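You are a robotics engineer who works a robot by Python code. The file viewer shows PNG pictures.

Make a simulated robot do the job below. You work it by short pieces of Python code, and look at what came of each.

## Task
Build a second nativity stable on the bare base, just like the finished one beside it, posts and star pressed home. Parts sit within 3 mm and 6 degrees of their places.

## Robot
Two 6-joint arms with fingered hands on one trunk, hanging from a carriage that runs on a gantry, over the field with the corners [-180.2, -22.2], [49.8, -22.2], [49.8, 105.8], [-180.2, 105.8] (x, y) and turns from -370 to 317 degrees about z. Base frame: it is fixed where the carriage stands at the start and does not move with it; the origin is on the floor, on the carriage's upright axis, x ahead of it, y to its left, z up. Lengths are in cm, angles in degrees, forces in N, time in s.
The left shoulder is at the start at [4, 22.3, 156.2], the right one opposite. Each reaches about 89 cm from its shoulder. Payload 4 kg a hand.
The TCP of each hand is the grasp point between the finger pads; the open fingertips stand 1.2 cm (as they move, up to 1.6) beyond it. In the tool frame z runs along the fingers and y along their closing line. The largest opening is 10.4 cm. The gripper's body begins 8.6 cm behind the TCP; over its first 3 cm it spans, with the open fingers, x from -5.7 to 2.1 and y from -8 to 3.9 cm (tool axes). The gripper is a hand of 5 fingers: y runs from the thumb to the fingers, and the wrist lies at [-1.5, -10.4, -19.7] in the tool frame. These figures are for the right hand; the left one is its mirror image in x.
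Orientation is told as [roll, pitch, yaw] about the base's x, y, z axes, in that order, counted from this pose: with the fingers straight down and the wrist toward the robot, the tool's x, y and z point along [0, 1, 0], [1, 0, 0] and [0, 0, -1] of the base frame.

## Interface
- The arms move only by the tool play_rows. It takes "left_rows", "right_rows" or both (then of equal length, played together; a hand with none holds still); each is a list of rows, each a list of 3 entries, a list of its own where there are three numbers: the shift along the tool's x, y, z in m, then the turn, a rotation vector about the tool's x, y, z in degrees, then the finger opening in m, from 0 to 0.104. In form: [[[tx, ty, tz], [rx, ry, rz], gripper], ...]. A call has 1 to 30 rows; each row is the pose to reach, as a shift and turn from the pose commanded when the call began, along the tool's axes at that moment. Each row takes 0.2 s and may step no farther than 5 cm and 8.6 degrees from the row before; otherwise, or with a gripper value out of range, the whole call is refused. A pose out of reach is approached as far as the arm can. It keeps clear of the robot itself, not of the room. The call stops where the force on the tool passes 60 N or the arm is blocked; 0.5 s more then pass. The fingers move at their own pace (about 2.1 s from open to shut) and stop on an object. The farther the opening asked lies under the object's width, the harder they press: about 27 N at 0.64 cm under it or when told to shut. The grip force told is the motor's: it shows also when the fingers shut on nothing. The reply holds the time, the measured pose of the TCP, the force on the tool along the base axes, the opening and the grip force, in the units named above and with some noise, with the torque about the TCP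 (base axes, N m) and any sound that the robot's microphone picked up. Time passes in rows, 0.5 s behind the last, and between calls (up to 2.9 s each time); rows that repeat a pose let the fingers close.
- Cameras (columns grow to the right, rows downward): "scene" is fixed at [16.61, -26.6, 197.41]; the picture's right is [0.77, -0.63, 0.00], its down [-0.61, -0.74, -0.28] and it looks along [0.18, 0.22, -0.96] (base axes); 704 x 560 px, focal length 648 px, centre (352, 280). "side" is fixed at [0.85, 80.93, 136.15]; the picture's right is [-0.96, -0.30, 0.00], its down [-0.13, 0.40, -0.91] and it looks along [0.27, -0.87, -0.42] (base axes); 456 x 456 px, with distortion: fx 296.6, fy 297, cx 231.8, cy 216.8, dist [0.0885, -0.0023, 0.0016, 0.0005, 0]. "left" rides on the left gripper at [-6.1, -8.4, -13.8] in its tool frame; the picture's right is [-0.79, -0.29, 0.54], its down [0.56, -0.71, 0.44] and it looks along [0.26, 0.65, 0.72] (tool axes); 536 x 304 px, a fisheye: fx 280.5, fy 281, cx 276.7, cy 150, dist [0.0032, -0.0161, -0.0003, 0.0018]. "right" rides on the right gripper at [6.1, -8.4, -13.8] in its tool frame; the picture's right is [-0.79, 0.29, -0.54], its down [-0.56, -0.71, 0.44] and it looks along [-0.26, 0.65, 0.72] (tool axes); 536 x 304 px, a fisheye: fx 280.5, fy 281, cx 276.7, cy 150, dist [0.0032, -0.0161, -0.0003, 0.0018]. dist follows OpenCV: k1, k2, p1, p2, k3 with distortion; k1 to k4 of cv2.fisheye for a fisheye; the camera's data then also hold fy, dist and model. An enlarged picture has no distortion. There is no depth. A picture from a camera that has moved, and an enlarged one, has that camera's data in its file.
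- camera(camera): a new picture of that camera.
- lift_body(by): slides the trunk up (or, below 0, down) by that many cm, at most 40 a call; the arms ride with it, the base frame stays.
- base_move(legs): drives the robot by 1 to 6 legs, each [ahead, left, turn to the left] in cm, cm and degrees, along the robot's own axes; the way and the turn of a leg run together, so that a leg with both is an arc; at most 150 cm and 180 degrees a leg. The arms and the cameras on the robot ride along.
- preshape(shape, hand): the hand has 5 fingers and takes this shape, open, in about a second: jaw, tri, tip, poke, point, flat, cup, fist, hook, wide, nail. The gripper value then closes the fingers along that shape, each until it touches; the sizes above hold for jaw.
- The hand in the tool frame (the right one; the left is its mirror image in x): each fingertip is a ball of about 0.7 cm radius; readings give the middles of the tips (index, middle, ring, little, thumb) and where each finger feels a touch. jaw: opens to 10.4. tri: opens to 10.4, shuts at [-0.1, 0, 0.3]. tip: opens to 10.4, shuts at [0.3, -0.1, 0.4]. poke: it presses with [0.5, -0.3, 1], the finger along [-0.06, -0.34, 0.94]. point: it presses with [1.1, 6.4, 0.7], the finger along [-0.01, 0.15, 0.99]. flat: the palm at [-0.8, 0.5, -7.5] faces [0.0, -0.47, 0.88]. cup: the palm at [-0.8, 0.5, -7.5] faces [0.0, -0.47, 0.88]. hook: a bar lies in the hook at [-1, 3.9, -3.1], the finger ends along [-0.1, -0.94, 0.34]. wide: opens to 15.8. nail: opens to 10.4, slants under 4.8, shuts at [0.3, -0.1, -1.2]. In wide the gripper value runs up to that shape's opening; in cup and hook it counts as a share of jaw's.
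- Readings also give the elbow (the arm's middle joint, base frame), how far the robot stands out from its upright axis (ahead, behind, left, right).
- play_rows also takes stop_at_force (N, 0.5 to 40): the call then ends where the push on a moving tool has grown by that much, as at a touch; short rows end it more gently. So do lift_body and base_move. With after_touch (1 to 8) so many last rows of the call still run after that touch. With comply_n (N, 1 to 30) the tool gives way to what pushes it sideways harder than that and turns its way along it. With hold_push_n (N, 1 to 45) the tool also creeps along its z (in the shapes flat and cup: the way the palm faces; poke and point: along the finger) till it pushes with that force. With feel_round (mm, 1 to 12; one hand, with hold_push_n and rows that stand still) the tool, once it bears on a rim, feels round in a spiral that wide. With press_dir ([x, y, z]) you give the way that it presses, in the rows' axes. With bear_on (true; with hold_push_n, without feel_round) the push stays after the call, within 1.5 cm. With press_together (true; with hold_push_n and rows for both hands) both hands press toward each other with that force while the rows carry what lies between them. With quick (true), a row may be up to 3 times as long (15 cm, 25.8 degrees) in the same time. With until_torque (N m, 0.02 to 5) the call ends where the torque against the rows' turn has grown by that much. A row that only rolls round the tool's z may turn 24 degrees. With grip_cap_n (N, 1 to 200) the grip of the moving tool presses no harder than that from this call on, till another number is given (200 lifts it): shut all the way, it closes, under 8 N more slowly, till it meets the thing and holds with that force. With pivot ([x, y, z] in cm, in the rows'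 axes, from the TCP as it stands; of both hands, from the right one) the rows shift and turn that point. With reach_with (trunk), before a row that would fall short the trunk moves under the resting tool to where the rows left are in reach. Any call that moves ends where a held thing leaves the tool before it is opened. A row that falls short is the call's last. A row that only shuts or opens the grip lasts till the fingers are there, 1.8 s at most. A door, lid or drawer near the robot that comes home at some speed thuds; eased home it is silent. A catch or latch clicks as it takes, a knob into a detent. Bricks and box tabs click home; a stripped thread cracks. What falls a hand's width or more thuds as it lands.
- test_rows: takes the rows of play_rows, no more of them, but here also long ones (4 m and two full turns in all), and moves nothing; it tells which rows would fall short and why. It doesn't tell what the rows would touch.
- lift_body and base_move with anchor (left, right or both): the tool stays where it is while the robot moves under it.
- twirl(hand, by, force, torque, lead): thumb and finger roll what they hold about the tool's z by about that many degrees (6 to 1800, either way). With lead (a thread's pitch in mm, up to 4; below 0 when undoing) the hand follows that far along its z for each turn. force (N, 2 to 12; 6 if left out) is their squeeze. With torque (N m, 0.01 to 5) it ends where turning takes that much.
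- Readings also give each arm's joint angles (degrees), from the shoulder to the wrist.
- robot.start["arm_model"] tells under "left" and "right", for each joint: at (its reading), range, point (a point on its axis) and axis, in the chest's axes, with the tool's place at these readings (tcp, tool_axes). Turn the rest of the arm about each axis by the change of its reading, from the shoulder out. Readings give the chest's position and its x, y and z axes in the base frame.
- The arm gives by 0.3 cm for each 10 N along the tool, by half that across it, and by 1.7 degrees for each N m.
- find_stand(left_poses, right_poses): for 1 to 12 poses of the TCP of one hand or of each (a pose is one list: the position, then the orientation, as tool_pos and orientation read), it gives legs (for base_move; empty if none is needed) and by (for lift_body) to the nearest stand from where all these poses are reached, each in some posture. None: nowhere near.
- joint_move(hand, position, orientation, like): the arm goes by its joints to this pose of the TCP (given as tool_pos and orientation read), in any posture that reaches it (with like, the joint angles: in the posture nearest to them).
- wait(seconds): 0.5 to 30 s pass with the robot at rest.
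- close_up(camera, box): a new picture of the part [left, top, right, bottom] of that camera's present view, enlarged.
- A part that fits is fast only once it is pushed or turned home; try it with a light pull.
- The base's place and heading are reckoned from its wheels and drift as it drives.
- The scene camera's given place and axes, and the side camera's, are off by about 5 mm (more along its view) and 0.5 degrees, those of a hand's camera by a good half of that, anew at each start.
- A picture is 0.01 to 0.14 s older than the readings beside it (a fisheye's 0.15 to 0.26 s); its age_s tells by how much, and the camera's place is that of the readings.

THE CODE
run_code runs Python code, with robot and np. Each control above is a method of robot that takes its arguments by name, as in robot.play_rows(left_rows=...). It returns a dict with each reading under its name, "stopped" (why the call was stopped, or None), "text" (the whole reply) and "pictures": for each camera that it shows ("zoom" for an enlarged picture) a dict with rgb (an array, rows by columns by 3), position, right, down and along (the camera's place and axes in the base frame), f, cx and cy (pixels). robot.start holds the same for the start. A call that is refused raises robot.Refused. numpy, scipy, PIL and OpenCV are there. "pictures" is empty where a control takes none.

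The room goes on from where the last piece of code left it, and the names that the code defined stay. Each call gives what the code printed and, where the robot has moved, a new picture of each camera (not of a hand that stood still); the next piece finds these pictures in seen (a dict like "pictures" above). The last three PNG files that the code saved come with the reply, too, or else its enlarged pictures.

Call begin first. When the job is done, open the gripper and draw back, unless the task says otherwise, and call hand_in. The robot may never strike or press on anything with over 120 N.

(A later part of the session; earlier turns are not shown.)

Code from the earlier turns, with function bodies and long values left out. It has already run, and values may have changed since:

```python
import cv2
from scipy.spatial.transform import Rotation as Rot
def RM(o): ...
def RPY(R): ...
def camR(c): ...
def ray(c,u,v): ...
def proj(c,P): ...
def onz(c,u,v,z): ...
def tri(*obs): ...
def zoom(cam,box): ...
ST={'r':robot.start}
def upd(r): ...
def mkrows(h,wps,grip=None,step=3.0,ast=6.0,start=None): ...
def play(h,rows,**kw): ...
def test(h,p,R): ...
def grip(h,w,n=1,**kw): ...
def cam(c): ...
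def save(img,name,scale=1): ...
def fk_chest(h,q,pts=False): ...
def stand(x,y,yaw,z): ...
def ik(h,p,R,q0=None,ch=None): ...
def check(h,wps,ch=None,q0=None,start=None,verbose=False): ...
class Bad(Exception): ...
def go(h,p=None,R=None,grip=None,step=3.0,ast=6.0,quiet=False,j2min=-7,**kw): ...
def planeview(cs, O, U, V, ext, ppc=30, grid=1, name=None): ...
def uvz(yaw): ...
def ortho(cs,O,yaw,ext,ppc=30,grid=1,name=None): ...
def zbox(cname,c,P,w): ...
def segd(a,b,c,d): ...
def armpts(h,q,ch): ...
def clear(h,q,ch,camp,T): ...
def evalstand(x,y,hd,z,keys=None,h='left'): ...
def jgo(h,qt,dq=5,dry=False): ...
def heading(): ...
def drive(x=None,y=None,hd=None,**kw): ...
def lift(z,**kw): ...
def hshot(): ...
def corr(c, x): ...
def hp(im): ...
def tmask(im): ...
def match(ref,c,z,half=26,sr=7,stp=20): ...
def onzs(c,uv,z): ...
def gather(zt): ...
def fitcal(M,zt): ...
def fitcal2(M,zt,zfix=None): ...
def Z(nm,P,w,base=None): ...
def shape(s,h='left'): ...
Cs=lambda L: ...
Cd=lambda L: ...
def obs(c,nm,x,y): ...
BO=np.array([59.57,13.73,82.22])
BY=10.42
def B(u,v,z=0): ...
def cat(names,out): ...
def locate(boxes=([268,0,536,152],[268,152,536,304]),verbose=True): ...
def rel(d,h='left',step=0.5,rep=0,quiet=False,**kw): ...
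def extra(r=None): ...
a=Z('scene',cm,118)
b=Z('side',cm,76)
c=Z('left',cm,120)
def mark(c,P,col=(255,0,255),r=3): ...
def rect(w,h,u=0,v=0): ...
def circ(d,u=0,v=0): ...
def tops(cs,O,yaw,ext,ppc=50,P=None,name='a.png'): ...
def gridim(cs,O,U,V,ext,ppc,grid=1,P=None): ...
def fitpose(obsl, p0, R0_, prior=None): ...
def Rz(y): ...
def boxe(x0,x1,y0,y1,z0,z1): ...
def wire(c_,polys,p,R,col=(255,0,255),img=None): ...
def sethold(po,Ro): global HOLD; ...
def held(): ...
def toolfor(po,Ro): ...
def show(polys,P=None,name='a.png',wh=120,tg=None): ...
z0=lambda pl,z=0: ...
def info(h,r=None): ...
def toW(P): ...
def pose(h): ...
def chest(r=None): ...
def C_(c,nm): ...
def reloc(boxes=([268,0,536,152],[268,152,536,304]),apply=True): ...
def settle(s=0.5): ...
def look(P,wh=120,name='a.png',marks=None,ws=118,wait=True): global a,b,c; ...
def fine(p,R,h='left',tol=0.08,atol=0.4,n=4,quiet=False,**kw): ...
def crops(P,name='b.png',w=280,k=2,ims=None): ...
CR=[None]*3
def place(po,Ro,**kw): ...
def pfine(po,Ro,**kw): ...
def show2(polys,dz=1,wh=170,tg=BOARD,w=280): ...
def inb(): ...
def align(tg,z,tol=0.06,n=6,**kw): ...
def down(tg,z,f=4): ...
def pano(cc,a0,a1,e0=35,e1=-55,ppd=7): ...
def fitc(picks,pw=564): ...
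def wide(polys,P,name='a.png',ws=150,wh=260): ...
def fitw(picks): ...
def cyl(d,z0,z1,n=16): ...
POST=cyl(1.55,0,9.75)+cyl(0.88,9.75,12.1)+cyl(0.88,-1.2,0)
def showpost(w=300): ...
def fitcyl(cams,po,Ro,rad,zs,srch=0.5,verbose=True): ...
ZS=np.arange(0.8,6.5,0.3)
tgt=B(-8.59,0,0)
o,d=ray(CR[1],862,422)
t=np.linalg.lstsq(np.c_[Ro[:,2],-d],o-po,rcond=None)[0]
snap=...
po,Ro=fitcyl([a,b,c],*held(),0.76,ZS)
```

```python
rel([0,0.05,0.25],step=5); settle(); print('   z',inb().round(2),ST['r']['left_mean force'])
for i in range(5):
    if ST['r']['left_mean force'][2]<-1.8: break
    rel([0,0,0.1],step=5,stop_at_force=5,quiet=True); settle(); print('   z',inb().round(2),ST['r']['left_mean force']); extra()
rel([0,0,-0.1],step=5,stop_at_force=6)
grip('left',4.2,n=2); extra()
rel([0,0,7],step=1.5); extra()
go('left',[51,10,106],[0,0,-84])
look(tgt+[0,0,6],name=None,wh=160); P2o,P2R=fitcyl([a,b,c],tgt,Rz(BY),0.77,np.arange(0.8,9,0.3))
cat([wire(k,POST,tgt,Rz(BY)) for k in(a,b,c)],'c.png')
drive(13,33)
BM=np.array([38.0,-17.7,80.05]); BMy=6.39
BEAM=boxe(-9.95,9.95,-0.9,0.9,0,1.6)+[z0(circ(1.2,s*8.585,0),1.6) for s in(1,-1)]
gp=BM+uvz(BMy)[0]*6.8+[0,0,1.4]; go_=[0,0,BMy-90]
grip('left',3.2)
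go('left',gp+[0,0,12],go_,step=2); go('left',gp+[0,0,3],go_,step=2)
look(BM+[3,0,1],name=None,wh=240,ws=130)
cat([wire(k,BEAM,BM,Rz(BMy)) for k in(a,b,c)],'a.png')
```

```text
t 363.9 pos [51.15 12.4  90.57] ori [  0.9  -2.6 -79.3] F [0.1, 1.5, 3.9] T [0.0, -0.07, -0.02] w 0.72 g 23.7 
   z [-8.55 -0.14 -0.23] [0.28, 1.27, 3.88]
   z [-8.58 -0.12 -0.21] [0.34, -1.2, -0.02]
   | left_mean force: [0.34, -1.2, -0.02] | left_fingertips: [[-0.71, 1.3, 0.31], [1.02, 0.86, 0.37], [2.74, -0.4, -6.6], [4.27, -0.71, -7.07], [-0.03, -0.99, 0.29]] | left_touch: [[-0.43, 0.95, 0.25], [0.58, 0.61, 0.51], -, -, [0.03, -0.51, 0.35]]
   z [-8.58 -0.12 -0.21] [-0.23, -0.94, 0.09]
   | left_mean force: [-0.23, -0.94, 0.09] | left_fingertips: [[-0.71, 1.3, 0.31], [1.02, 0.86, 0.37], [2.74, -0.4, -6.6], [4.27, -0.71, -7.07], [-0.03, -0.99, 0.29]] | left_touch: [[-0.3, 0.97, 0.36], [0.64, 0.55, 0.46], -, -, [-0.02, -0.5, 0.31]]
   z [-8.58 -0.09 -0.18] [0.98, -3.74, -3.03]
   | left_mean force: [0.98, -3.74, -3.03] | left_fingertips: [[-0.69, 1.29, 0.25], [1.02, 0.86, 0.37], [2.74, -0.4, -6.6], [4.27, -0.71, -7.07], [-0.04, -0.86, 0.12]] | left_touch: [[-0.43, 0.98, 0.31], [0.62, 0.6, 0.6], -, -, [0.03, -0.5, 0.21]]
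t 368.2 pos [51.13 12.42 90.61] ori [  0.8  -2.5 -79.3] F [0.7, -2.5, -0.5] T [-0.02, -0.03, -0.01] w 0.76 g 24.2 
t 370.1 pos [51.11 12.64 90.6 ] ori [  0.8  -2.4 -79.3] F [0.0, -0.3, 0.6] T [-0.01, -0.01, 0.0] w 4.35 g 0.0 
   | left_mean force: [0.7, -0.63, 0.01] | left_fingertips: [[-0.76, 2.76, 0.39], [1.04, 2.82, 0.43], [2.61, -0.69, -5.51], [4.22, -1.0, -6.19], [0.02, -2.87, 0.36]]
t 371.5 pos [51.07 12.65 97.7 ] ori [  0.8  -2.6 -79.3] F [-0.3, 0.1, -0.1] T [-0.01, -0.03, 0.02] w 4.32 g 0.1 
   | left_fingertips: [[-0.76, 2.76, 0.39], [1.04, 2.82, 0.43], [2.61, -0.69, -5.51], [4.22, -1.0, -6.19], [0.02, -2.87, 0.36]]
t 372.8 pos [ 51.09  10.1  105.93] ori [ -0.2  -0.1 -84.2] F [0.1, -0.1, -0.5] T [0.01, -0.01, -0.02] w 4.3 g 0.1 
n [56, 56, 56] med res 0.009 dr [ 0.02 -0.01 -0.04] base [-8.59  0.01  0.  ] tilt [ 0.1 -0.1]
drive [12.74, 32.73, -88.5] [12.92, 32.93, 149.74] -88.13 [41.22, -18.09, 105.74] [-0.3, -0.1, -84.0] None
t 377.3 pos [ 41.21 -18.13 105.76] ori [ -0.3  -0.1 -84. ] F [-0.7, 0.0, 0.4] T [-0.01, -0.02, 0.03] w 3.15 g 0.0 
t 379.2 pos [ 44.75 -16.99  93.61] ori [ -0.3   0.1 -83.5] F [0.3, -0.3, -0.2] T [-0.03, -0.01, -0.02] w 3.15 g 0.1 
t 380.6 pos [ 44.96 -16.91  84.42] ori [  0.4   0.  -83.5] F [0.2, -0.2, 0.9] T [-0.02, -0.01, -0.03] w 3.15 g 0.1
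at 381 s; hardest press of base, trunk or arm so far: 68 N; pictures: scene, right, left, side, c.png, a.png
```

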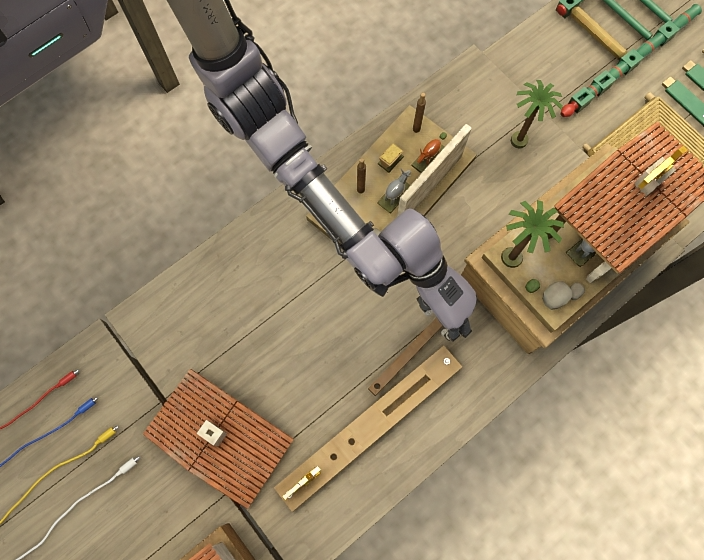

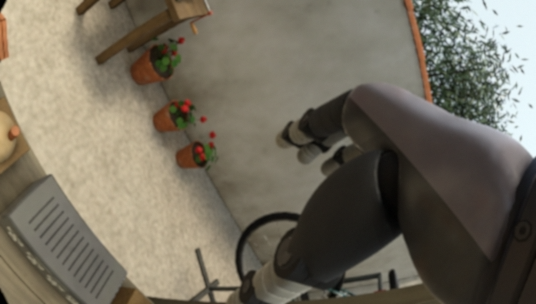

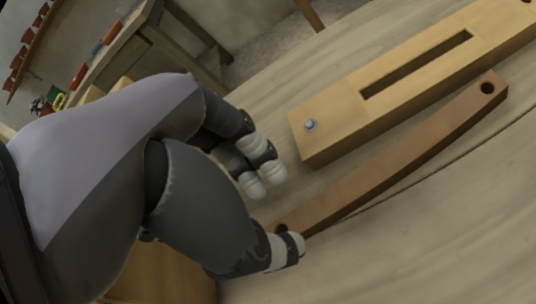

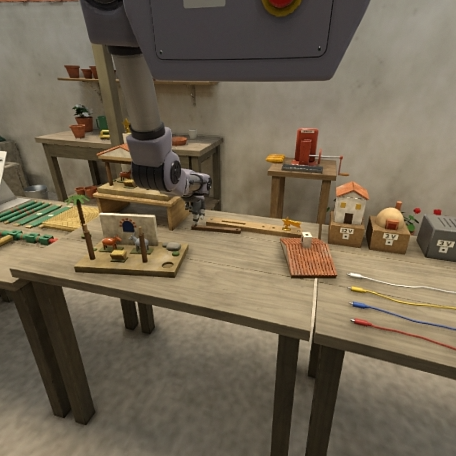

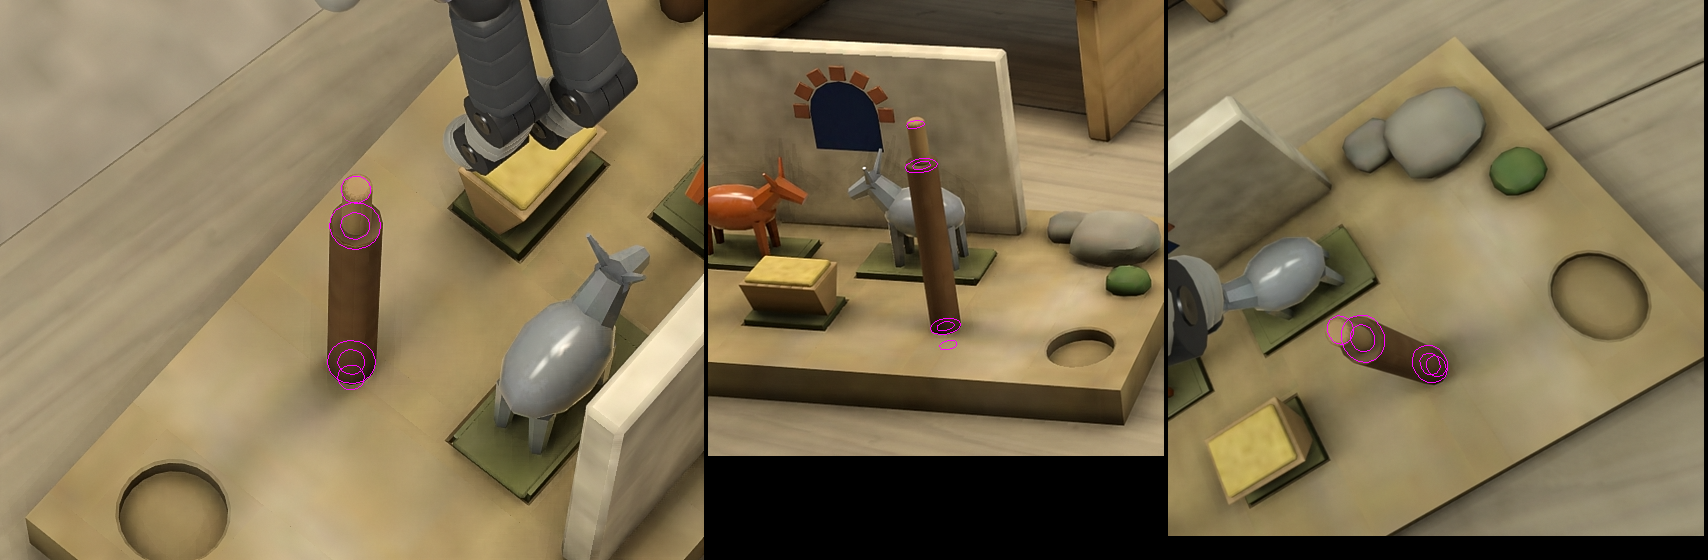

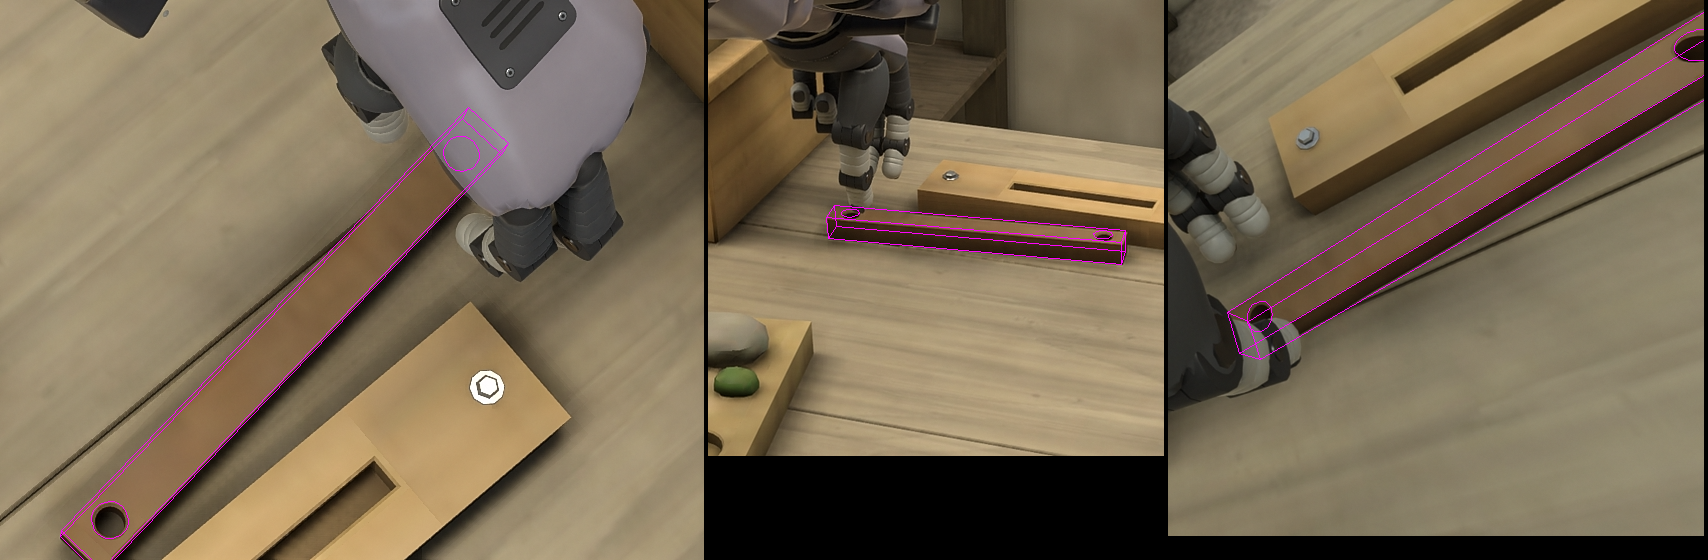

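```python
fine(gp+[0,0,1.6],go_,tol=0.15,n=2) if False else go('left',gp+[0,0,1.2],go_,step=2,stop_at_force=4)
fine(gp+[0,0,0.1],go_,tol=0.15,n=4,stop_at_force=4); extra()
grip('left',0,n=2,grip_cap_n=14); settle(); extra()
assert ST['r']['left_width']>0.6
sethold(BM,Rz(BMy))
rel([0,0.2,0.4],step=5); rel([-1,5,0],step=0.8); extra()
rel([0,0,-0.5],step=0.25,stop_at_force=3); extra()
po,Ro=held(); print(po)
grip('left',3.4,n=2)
rel([0,0,4],step=2)
look(po+[0,0,1],name=None,wh=260,ws=130); po[2]=80.05
cat([wire(k,BEAM,po,Rz(BMy)) for k in(a,b,c)],'a.png')
tops([a,c],po+[0,0,1.6],BMy,[-11,11,-3,3],ppc=40,P=[rect(19.9,1.8),circ(1.2,-8.585),circ(1.2,8.585)],name='b.png')
```

```text
t 382.4 pos [ 44.55 -16.71  82.58] ori [ -0.2   0.2 -83.8] F [0.5, 0.3, -0.7] T [-0.04, 0.0, -0.01] w 3.15 g 0.1 
t 385.1 pos [ 44.68 -17.12  81.59] ori [  0.2  -0.2 -83.3] F [-0.1, -0.8, 1.4] T [0.0, -0.01, -0.02] w 3.15 g 0.2 
   | left_fingertips: [[-0.81, 2.32, 0.43], [1.0, 2.26, 0.46], [2.61, -0.69, -5.51], [4.22, -1.0, -6.19], [0.01, -2.42, 0.29]]
t 386.6 pos [ 44.73 -16.99  81.53] ori [  0.2  -0.2 -83.3] F [0.0, 0.5, 0.5] T [-0.01, 0.02, 0.01] w 1.45 g 14.2 
   | left_mean force: [0.15, 0.2, -0.02] | left_fingertips: [[-0.68, 1.32, 0.38], [0.99, 1.16, 0.42], [2.6, -0.66, -6.34], [4.18, -0.98, -6.72], [-0.08, -1.52, 0.31]] | left_touch: [[-0.74, 0.84, 0.41], [0.99, 0.77, 0.37], -, -, [-0.02, -0.98, 0.26]]
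hold [-6.77 -0.1   1.48]
t 387.8 pos [ 44.85 -16.89  82.  ] ori [  0.2  -0.2 -83.3] F [0.2, -0.1, -0.4] T [-0.02, -0.01, 0.0] w 1.19 g 14.0 
t 389.7 pos [ 43.86 -12.13  82.13] ori [ -0.4  -0.1 -83.3] F [-0.6, 0.2, -1.1] T [0.0, -0.03, 0.03] w 1.18 g 14.0 
   | left_fingertips: [[-0.68, 1.32, 0.38], [0.99, 1.16, 0.42], [2.69, -0.47, -6.43], [4.22, -0.71, -7.01], [-0.08, -1.52, 0.31]] | left_touch: [[-0.68, 0.81, 0.37], [0.97, 0.73, 0.37], -, -, [-0.01, -1.02, 0.36]]
t 390.4 pos [ 43.93 -12.02  81.64] ori [ -0.5  -0.1 -83.3] F [-0.8, 0.1, -0.4] T [0.0, -0.02, -0.02] w 1.19 g 14.2 
   | left_fingertips: [[-0.68, 1.32, 0.38], [0.99, 1.16, 0.42], [2.69, -0.47, -6.43], [4.22, -0.71, -7.01], [-0.08, -1.52, 0.31]] | left_touch: [[-0.66, 0.82, 0.37], [0.95, 0.67, 0.38], -, -, [0.08, -0.93, 0.27]]
[ 37.18 -12.72  80.22]
t 392.0 pos [ 43.92 -11.99  81.6 ] ori [ -0.5  -0.1 -83.3] F [-0.9, 0.3, -0.7] T [0.02, 0.02, -0.01] w 3.29 g 0.0 
t 392.8 pos [ 43.73 -11.87  85.53] ori [ -0.4  -0.1 -83.3] F [0.6, 0.0, 0.0] T [0.02, 0.03, -0.03] w 3.29 g 0.0
at 393 s; hardest press of base, trunk or arm so far: 68 N; pictures: scene, left, side, a.png, b.png
```

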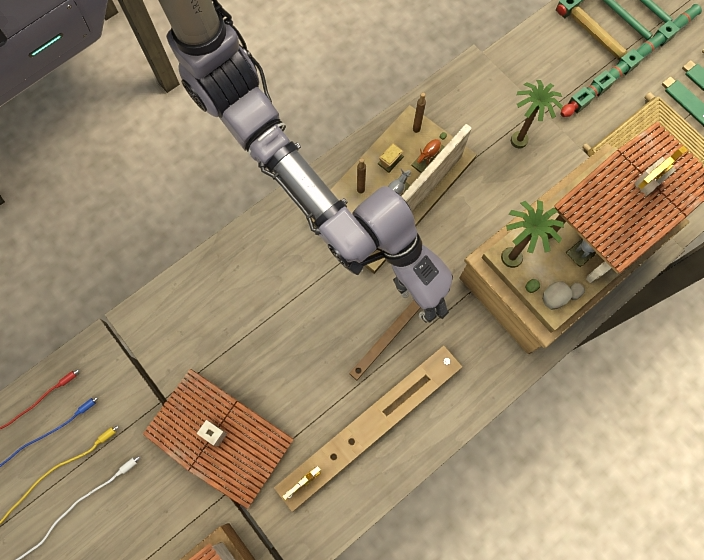

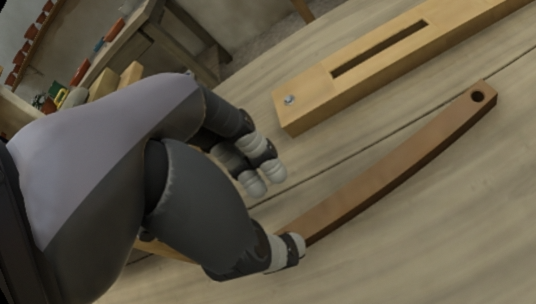

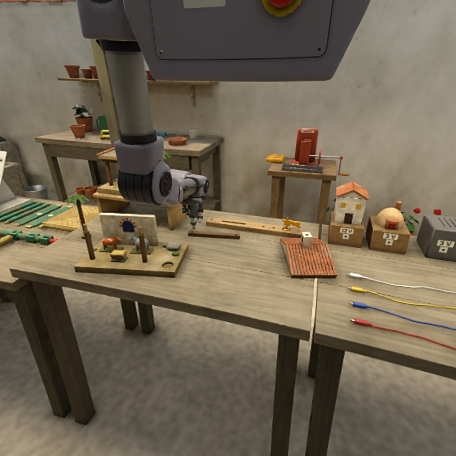

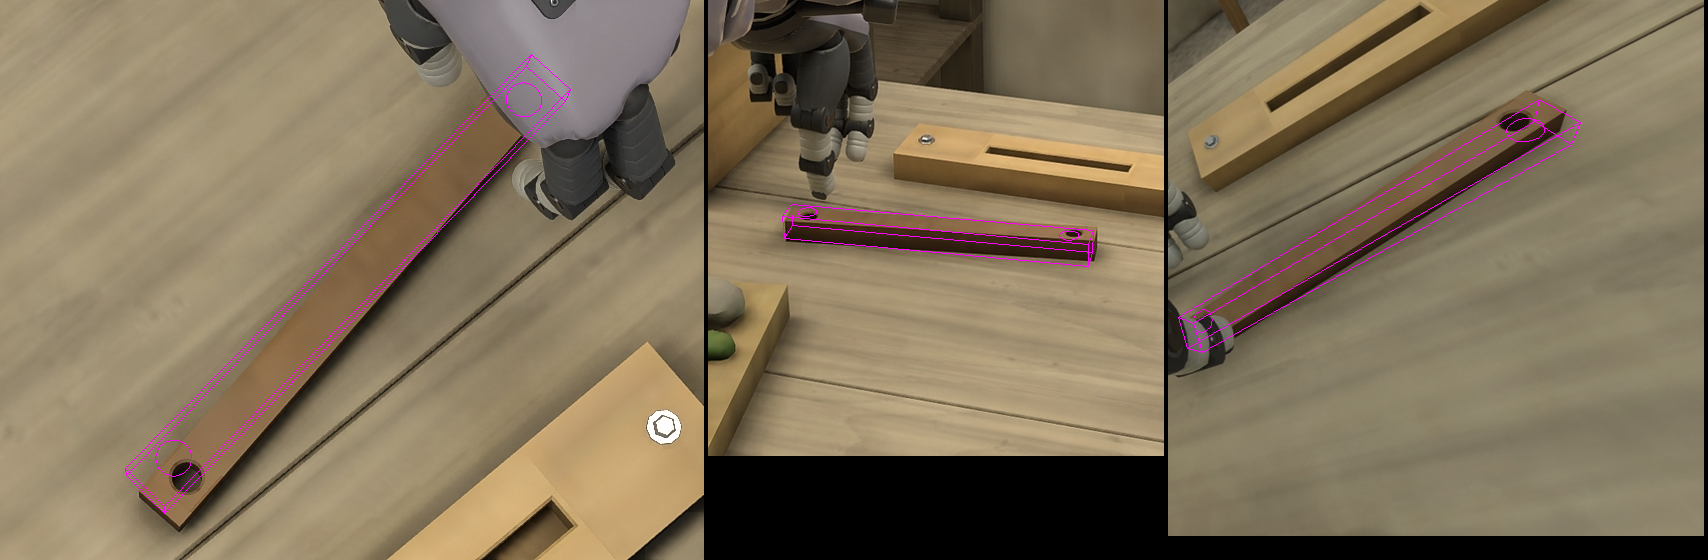

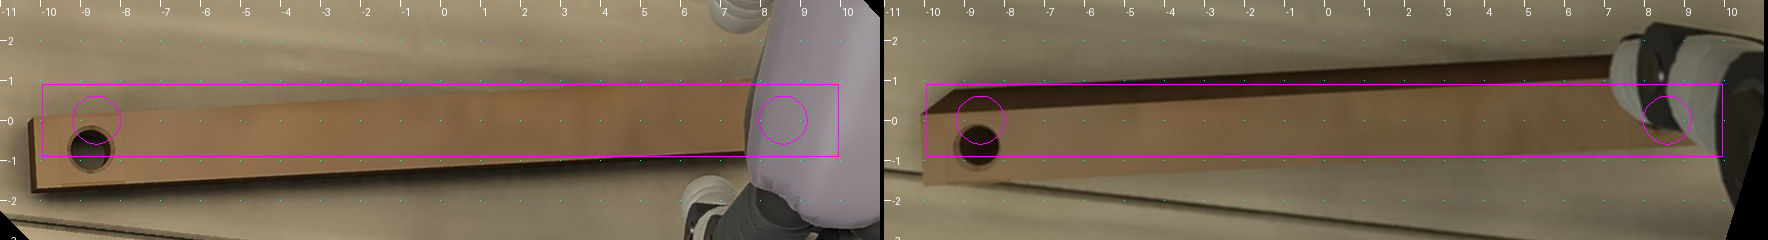

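```python
U_,V_=uvz(BMy); BM=po+U_*-0.15+V_*-0.28; BMy=9.4
gp=BM+uvz(BMy)[0]*-0.15+[0,0,1.4]; go_=[0,0,BMy-90]
go('left',gp+[0,0,4],go_,step=2)
look(BM+[0,0,1],name=None,wh=260,ws=130)
tops([a,c],BM+[0,0,1.6],BMy,[-11,11,-3,3],ppc=40,P=[rect(19.9,1.8),circ(1.2,-8.585),circ(1.2,8.585)],name='c.png')
go('left',gp+[0,0,1.2],go_,step=2,stop_at_force=4)
fine(gp+[0,0,0.03],go_,tol=0.13,n=5,stop_at_force=4); extra()
grip('left',0,n=2,grip_cap_n=18); settle(); extra()
assert ST['r']['left_width']>0.6
sethold(BM,Rz(BMy))
rel([0,0,3],step=1); extra()
look(held()[0]+[0,0,1],name=None,wh=260,ws=130); po,Ro=held()
cat([wire(k,BEAM,po,Ro) for k in(a,b,c)],'a.png')
```

```text
Traceback (most recent call last):
  File "code81", line 4, in <module>
    go('left',gp+[0,0,4],go_,step=2)
    ~~^^^^^^^^^^^^^^^^^^^^^^^^^^^^^^
  File "code6", line 20, in go
    if e>0.1 or Q[1:,1].min()<min(j2min,Q[0,1]-0.3): raise Bad(f'model: err {e} q {Q.round(0)}')
                                                     ^^^^^^^^^^^^^^^^^^^^^^^^^^^^^^^^^^^^^^^^^^^
Bad: model: err 4.937759672997367e-13 q [[ -2.   2.   0.  77.  -2. -38.   7.]
 [ -1.  -3.   0.  76.  -9. -38.  11.]
 [ -0.  -7.   0.  74. -17. -38.  15.]]
at 393 s; hardest press of base, trunk or arm so far: 68 N; pictures: none, as the robot has not moved
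```

```python
rel([0,0,3],step=2); drive(5,35)
go('left',gp+[0,0,4],go_,step=2)
look(BM+[0,0,1],name=None,wh=260,ws=130)
tops([a,c],BM+[0,0,1.6],BMy,[-11,11,-3,3],ppc=40,P=[rect(19.9,1.8),circ(1.2,-8.585),circ(1.2,8.585)],name='c.png')
go('left',gp+[0,0,1.2],go_,step=2,stop_at_force=4)
fine(gp+[0,0,0.03],go_,tol=0.13,n=5,stop_at_force=4); extra()
grip('left',0,n=2,grip_cap_n=18); settle(); extra()
assert ST['r']['left_width']>0.6
sethold(BM,Rz(BMy))
rel([0,0,3],step=1); extra()
look(held()[0]+[0,0,1],name=None,wh=260,ws=130); po,Ro=held()
cat([wire(k,BEAM,po,Ro) for k in(a,b,c)],'a.png')
```

```text
t 394.1 pos [ 43.7  -12.01  88.41] ori [ -0.5  -0.2 -83.3] F [-0.1, 0.2, -0.8] T [0.0, 0.0, 0.03] w 3.29 g 0.0 
drive [5.35, 34.52, -88.2] [5.22, 34.88, 149.9] -88.23 [35.96, -9.85, 88.31] [-0.5, -0.2, -83.3] None
t 396.4 pos [ 36.83 -13.06  85.44] ori [ -0.1   0.  -80.6] F [0.5, -1.0, 0.2] T [-0.02, 0.04, 0.01] w 3.29 g 0.1 
t 398.4 pos [ 36.99 -12.91  82.75] ori [ -0.1  -0.1 -80.6] F [0.3, -0.2, 0.6] T [-0.01, 0.01, 0.01] w 3.29 g 0.1 
t 399.9 pos [ 36.87 -13.    81.59] ori [ -0.1  -0.1 -80.6] F [1.0, 0.4, -0.8] T [0.02, 0.04, 0.0] w 3.29 g 0.1 
   | left_fingertips: [[-0.78, 2.44, 0.45], [0.96, 2.44, 0.38], [2.59, -0.79, -5.67], [4.25, -1.02, -6.22], [0.01, -2.45, 0.3]]
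t 401.4 pos [ 36.88 -13.01  81.61] ori [ -0.1  -0.1 -80.6] F [-0.6, -0.6, -0.1] T [0.0, 0.0, 0.0] w 1.12 g 18.2 
   | left_mean force: [-0.35, 0.47, 0.11] | left_fingertips: [[-0.69, 1.28, 0.46], [0.98, 1.12, 0.4], [2.68, -0.73, -6.29], [4.13, -0.98, -6.73], [-0.03, -1.47, 0.24]] | left_touch: [[-0.66, 0.89, 0.38], [1.0, 0.78, 0.4], -, -, [0.01, -1.1, 0.34]]
hold [0.18 0.02 1.57]
t 403.8 pos [ 37.   -13.26  84.42] ori [ -0.1  -0.1 -80.6] F [-0.8, 0.3, -0.7] T [0.02, 0.01, 0.0] w 1.1 g 17.7 
   | left_fingertips: [[-0.69, 1.28, 0.46], [0.98, 1.12, 0.4], [2.66, -0.51, -6.49], [4.34, -0.77, -7.02], [-0.03, -1.47, 0.24]] | left_touch: [[-0.73, 0.92, 0.44], [1.01, 0.78, 0.39], -, -, [-0.01, -1.09, 0.23]]
at 404 s; hardest press of base, trunk or arm so far: 68 N; pictures: scene, right, left, side, c.png, a.png
```

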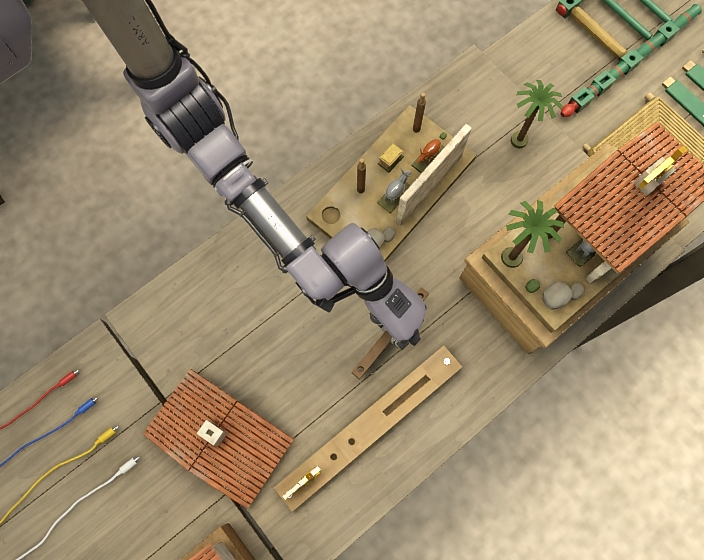

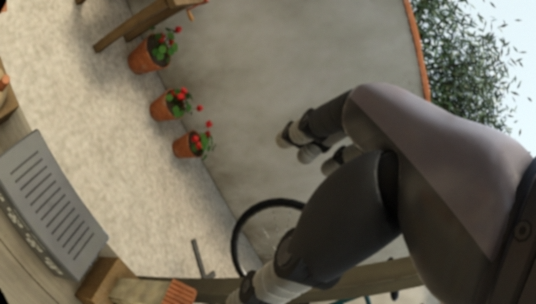

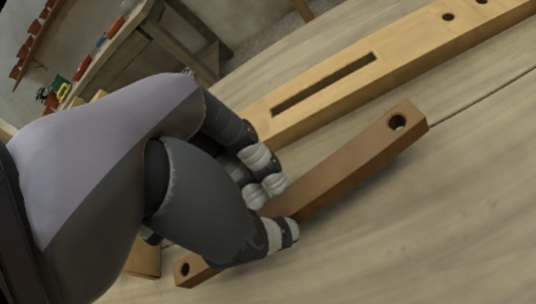

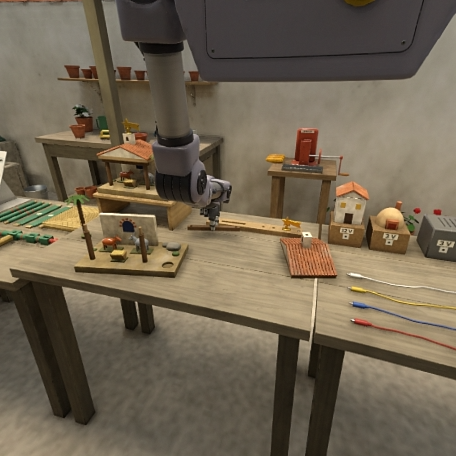

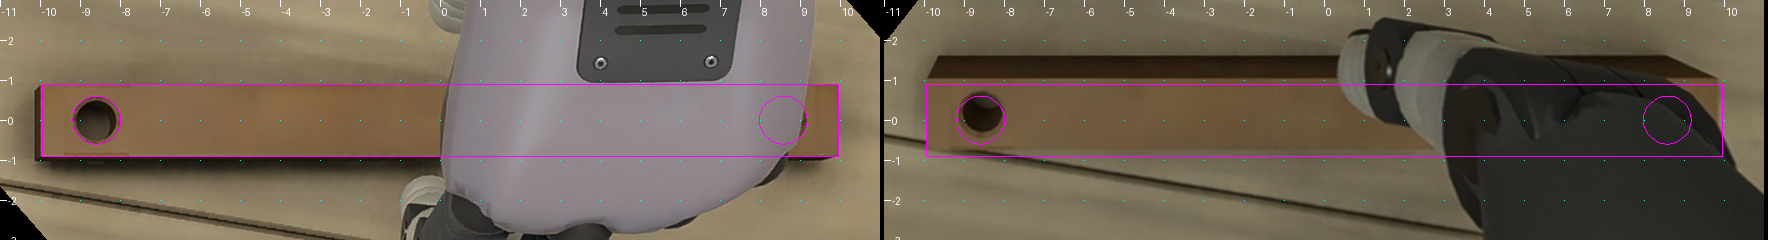

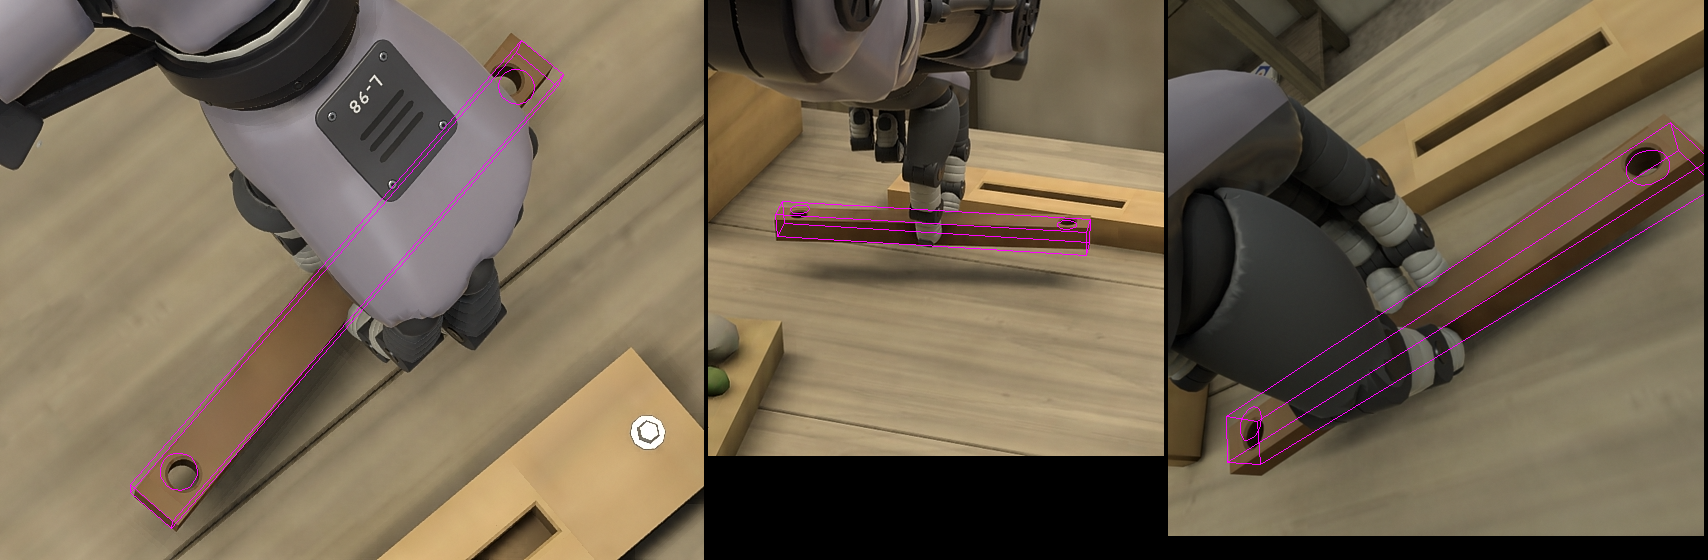

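```python
go('left',[36,-11,102],None,step=2.5)
drive(12,52); drive(30,63)
tgt=B(0,0,9.75)
place(tgt+[0,0,7],Rz(BY),step=2,ast=3)
place(tgt+[0,0,3.4],Rz(BY),step=2); extra()
def beamlook(name='a.png'):
    global ZB
    settle(); po,Ro=held(); ZB=[]
    for s in(-1,1):
        P=po+Ro@np.array([s*8.585,0,0.3]); ZB.append([Z('scene',P,118),Z('side',P,76),Z('left',P,110)])
    rows=[]
    for k,s in enumerate((-1,1)):
        P=po+Ro@np.array([s*8.585,0,0.3]); out=[]
        for i,cc in enumerate(ZB[k]):
            ww=[200,120,420][i]; u,v=proj(cc,P)[0]; H_,W_=cc['rgb'].shape[:2]; x=int(np.clip(u-ww/2,0,W_-ww)); y=int(np.clip(v-ww/2,0,H_-ww)); sc_=480/ww
            d=dict(cc); d['rgb']=cv2.resize(np.ascontiguousarray(cc['rgb'][y:y+ww,x:x+ww]),(480,480),interpolation=cv2.INTER_CUBIC)
            d['f']=cc['f']*sc_; d['cx']=(cc['cx']-x+.5)*sc_-.5; d['cy']=(cc['cy']-y+.5)*sc_-.5; ZB[k][i]=d
            im=wire(d,BEAM,po,Ro); im=wire(d,cyl(0.88,9.75,12.1),B(s*8.59,0),Rz(0),(0,255,255),im); out.append(im)
        rows.append(np.hstack(out))
    save(np.vstack(rows),name); save(np.vstack([np.hstack([d['rgb'] for d in L]) for L in ZB]),'b.png')
    print('held at',inb().round(2),Rot.from_matrix(Rz(BY).T@Ro).as_euler('xyz',degrees=True).round(1))
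def fitb(picks):
    po,Ro=held(); po,Ro=fitpose([(ZB[int(v//480)][int(u//480)],m,u%480,v%480) for m,u,v in picks],po,Ro); sethold(po,Ro)
    print('in board',(Rz(BY).T@(po-BO)).round(2),Rot.from_matrix(Rz(BY).T@Ro).as_euler('xyz',degrees=True).round(1))
beamlook()
```

```text
t 406.4 pos [ 35.91 -11.12 102.27] ori [ -0.   -0.1 -80.6] F [0.1, 0.3, -0.2] T [-0.01, -0.03, -0.03] w 1.09 g 18.2 
drive [12.29, 51.65, -88.0] [11.82, 51.82, 149.82] -88.23 [42.72, 5.73, 102.25] [0.3, 0.2, -80.6] None
drive [30.57, 62.85, -87.7] [30.45, 63.0, 149.87] -87.89 [61.56, 16.96, 102.24] [0.3, 0.2, -80.3] None
t 411.4 pos [ 59.3   13.73 100.61] ori [ -0.2   0.  -79.7] F [0.7, -0.2, -0.2] T [0.0, 0.0, 0.02] w 1.05 g 18.3 
t 412.8 pos [59.33 13.85 96.84] ori [  0.1  -0.3 -79.3] F [-0.3, 0.1, 0.3] T [0.03, -0.01, 0.03] w 1.05 g 17.9 
   | left_fingertips: [[-0.69, 1.28, 0.46], [1.08, 1.07, 0.45], [2.72, -0.45, -6.63], [4.38, -0.74, -7.02], [0.05, -1.54, 0.27]] | left_touch: [[-0.69, 0.82, 0.39], [0.99, 0.77, 0.38], -, -, [0.0, -1.06, 0.29]]
held at [-0.01  0.12 13.06] [-0.2 -0.1  0.3]
at 413 s; hardest press of base, trunk or arm so far: 68 N; pictures: scene, right, left, side, a.png, b.png
```

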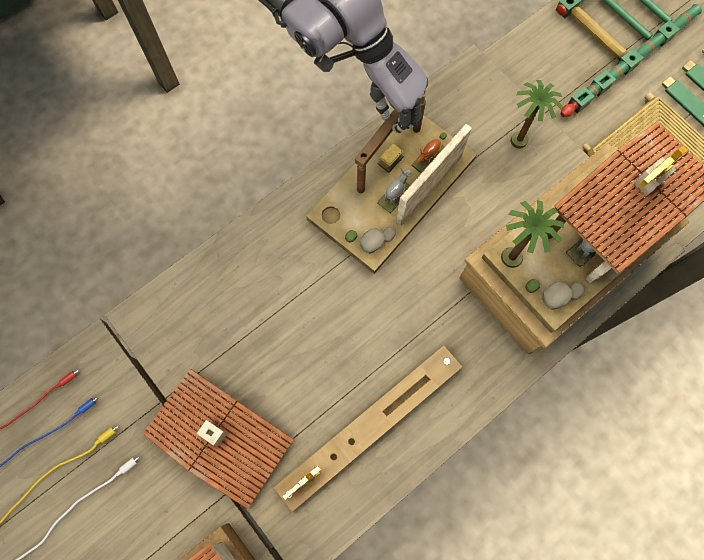

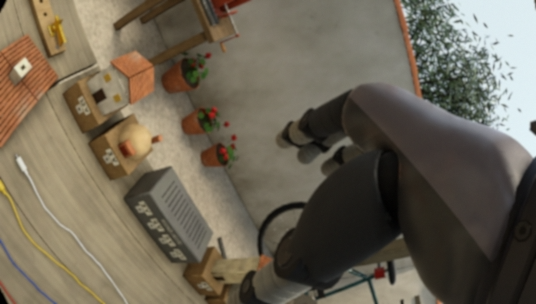

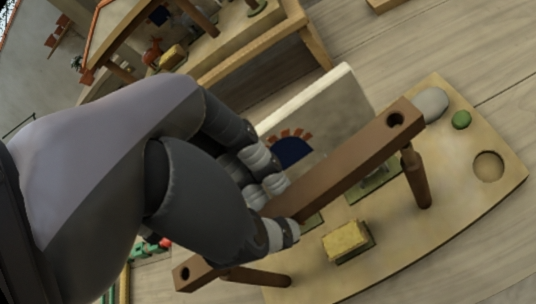

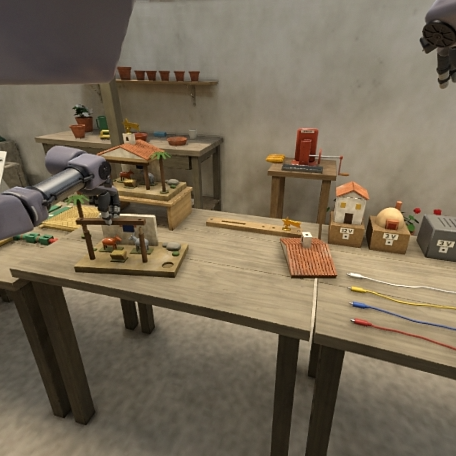

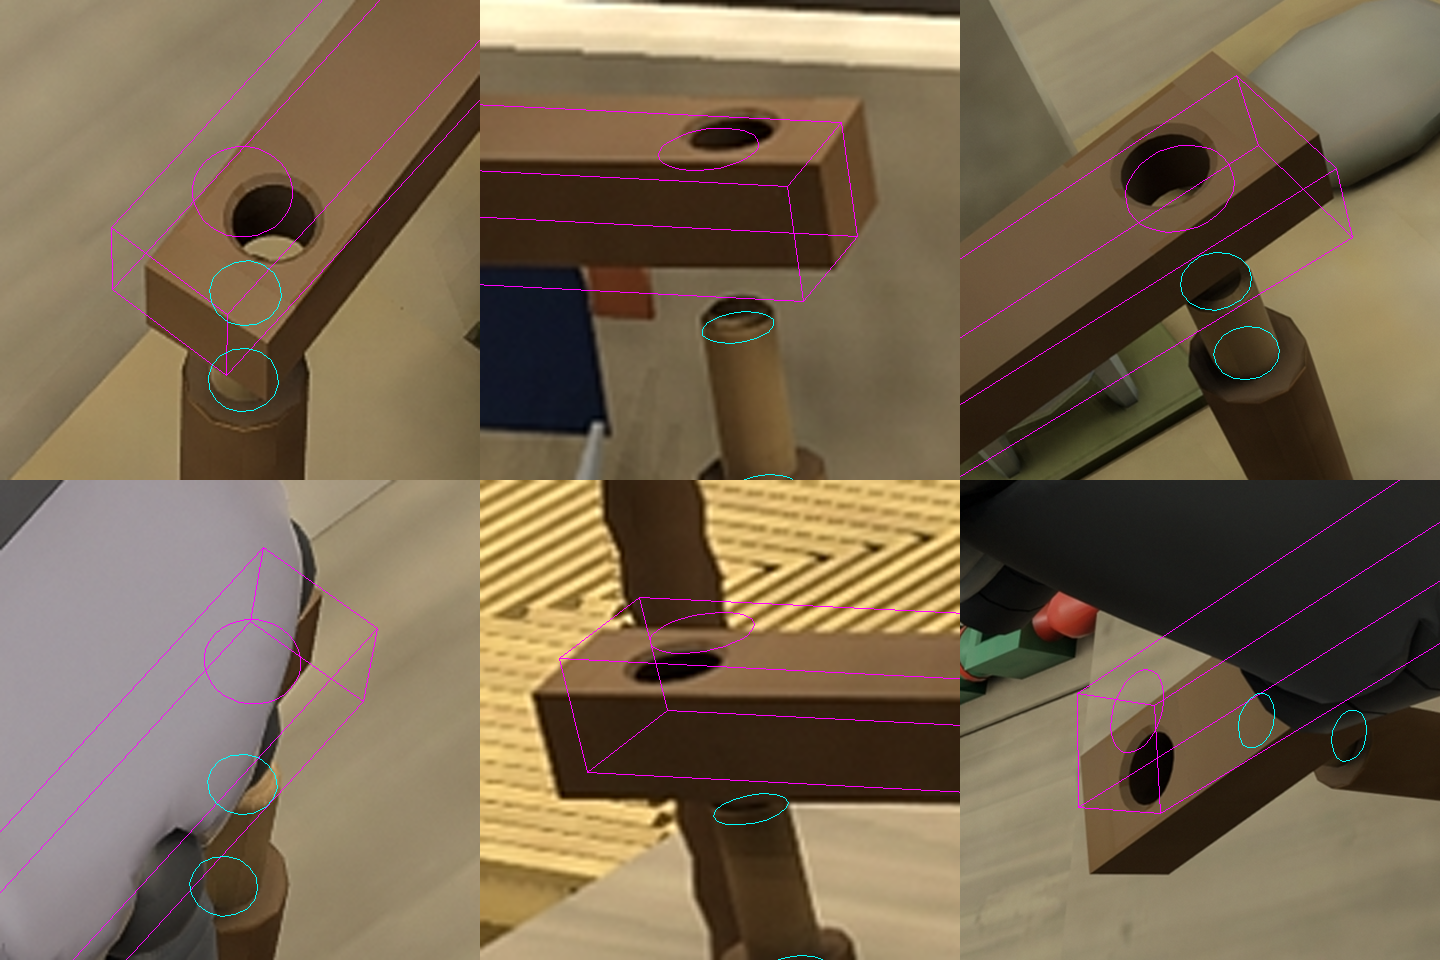

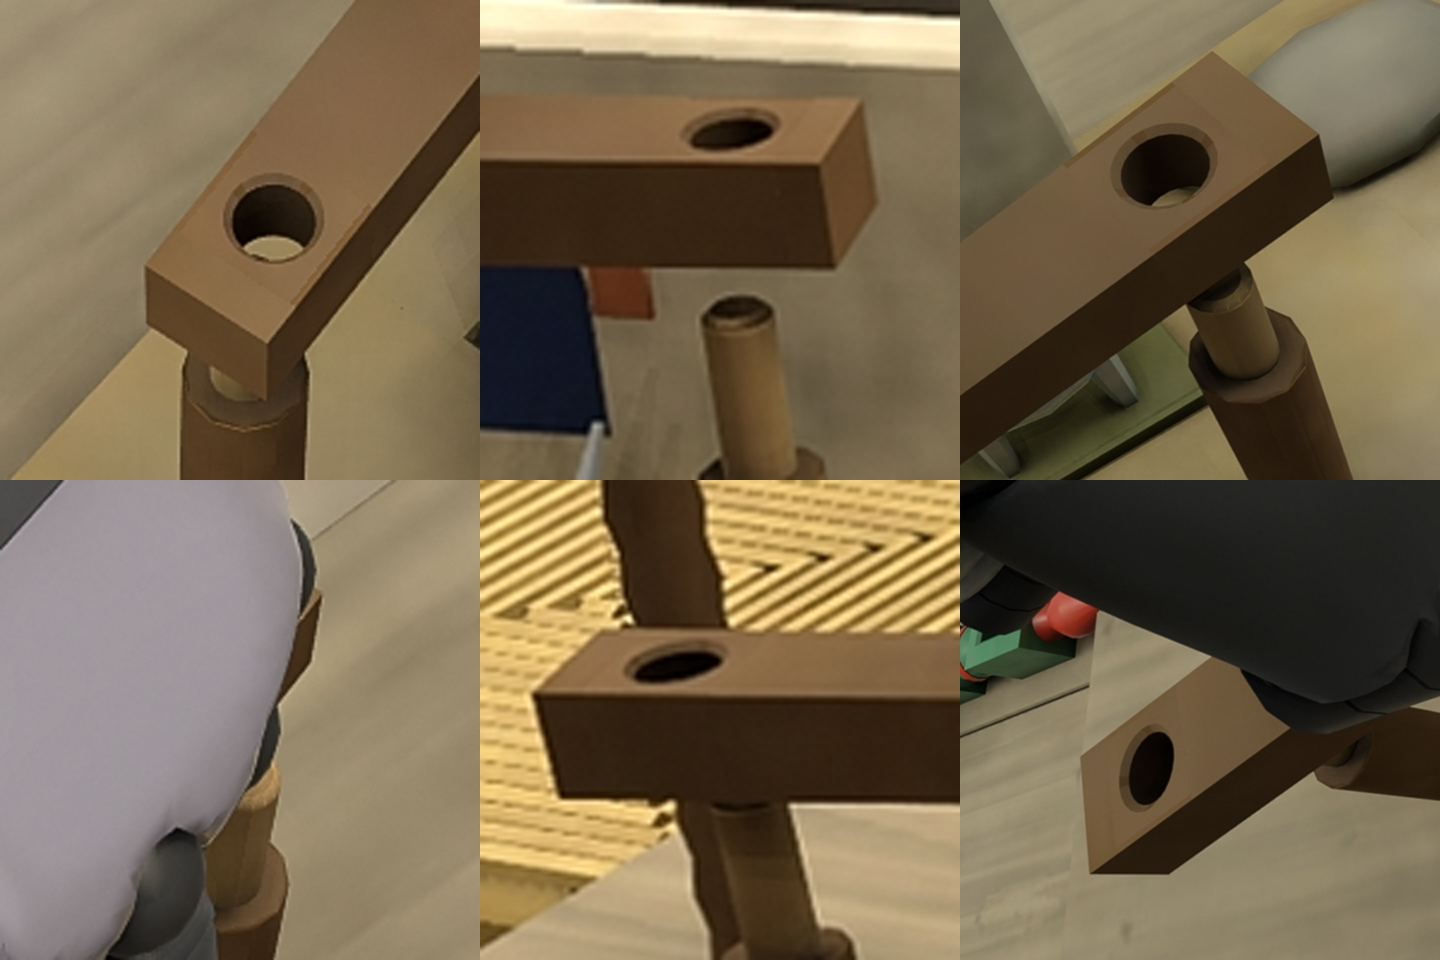

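```python
def T3(*pk): return tri(*[(ZB[int(v//480)][int(u//480)],u%480,v%480) for u,v in pk])
pa=T3((146,265),(818,165),(1319,136)); pb=T3((147,325),(834,268),(1333,198)); print(pa,pb,np.linalg.norm(pa[0]-pb[0]))
h1=T3((273,218),(731,130),(1164,166)); h2=T3((675,664),(1147,768)); print(h1,h2,np.linalg.norm(h1[0]-h2[0]))
print('dowel top',Rz(BY).T@(T3((737,308),(1213,274))[0]-BO),'shoulder',Rz(BY).T@(T3((243,374),(1246,350),(762,472))[0]-BO))
T=1.42;L=9.95
BEAM=boxe(-L,L,-0.9,0.9,0,T)+[z0(circ(1.2,s*8.585,0),T) for s in(1,-1)]
fitb([((-8.585,0,T),273,218),((-L,.9,T),146,265),((-L,-.9,T),268,343),((-L,.9,0),147,325),((-L,-.9,0),266,403),
((-8.585,0,T),731,130),((-L,.9,T),818,165),((-L,-.9,T),861,100),((-L,.9,0),834,268),((-L,-.9,0),878,203),
((-8.585,0,T),1164,166),((-L,-.9,T),1212,52),((-L,.9,T),1319,136),((-L,.9,0),1333,198),
((8.585,0,T),675,664),((L,.9,T),533,694),((L,-.9,T),601,630),((L,.9,0),560,798),
((8.585,0,T),1147,768),((L,-.9,T),1080,757),((L,.9,T),1090,873),((L,.9,0),1168,874)])
place(tgt+[0,0,3.2],Rz(BY),step=2,ast=2); pfine(tgt+[0,0,3.05],Rz(BY),atol=0.3,tol=0.12,n=3)
beamlook()
```

```text
(array([49.57, 12.29, 96.83]), array([0.05, 0.05, 0.08])) (array([49.56, 12.25, 95.36]), array([0.04, 0.06, 0.08])) 1.4612361041969133
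(array([51.13, 11.78, 96.86]), array([0.04, 0.06, 0.07])) (array([67.57, 16.37, 96.94]), array([0., 0.])) 17.07084689482431
dowel top [-8.6   0.02 12.37] shoulder [-8.6   0.01  9.98]
fit res [0.06 0.06 0.04 0.04 0.05 0.06 0.06 0.05 0.03 0.05 0.07 0.07 0.08 0.1  0.03 0.05 0.02 0.04 0.03 0.03 0.01 0.04]
obj [59.4  14.01 95.44] [-1.6 -0.2 15.3]
hold [ 0.07 -0.16  1.41]
in board [-0.12  0.3  13.22] [-1.6 -0.2  4.9]
t 414.2 pos [59.61 13.52 96.58] ori [ -0.2   1.1 -84.4] F [0.3, 0.2, 0.3] T [0.04, -0.04, -0.01] w 1.05 g 18.0 
t 414.7 pos [59.41 13.55 96.41] ori [ -0.2   1.1 -84.3] F [0.1, -0.2, -1.0] T [0.03, -0.02, 0.01] w 1.05 g 18.2 
held at [-0.1   0.03 12.8 ] [-0.1  0.  -0.1]
at 415 s; hardest press of base, trunk or arm so far: 68 N; pictures: scene, left, side, a.png, b.png
```

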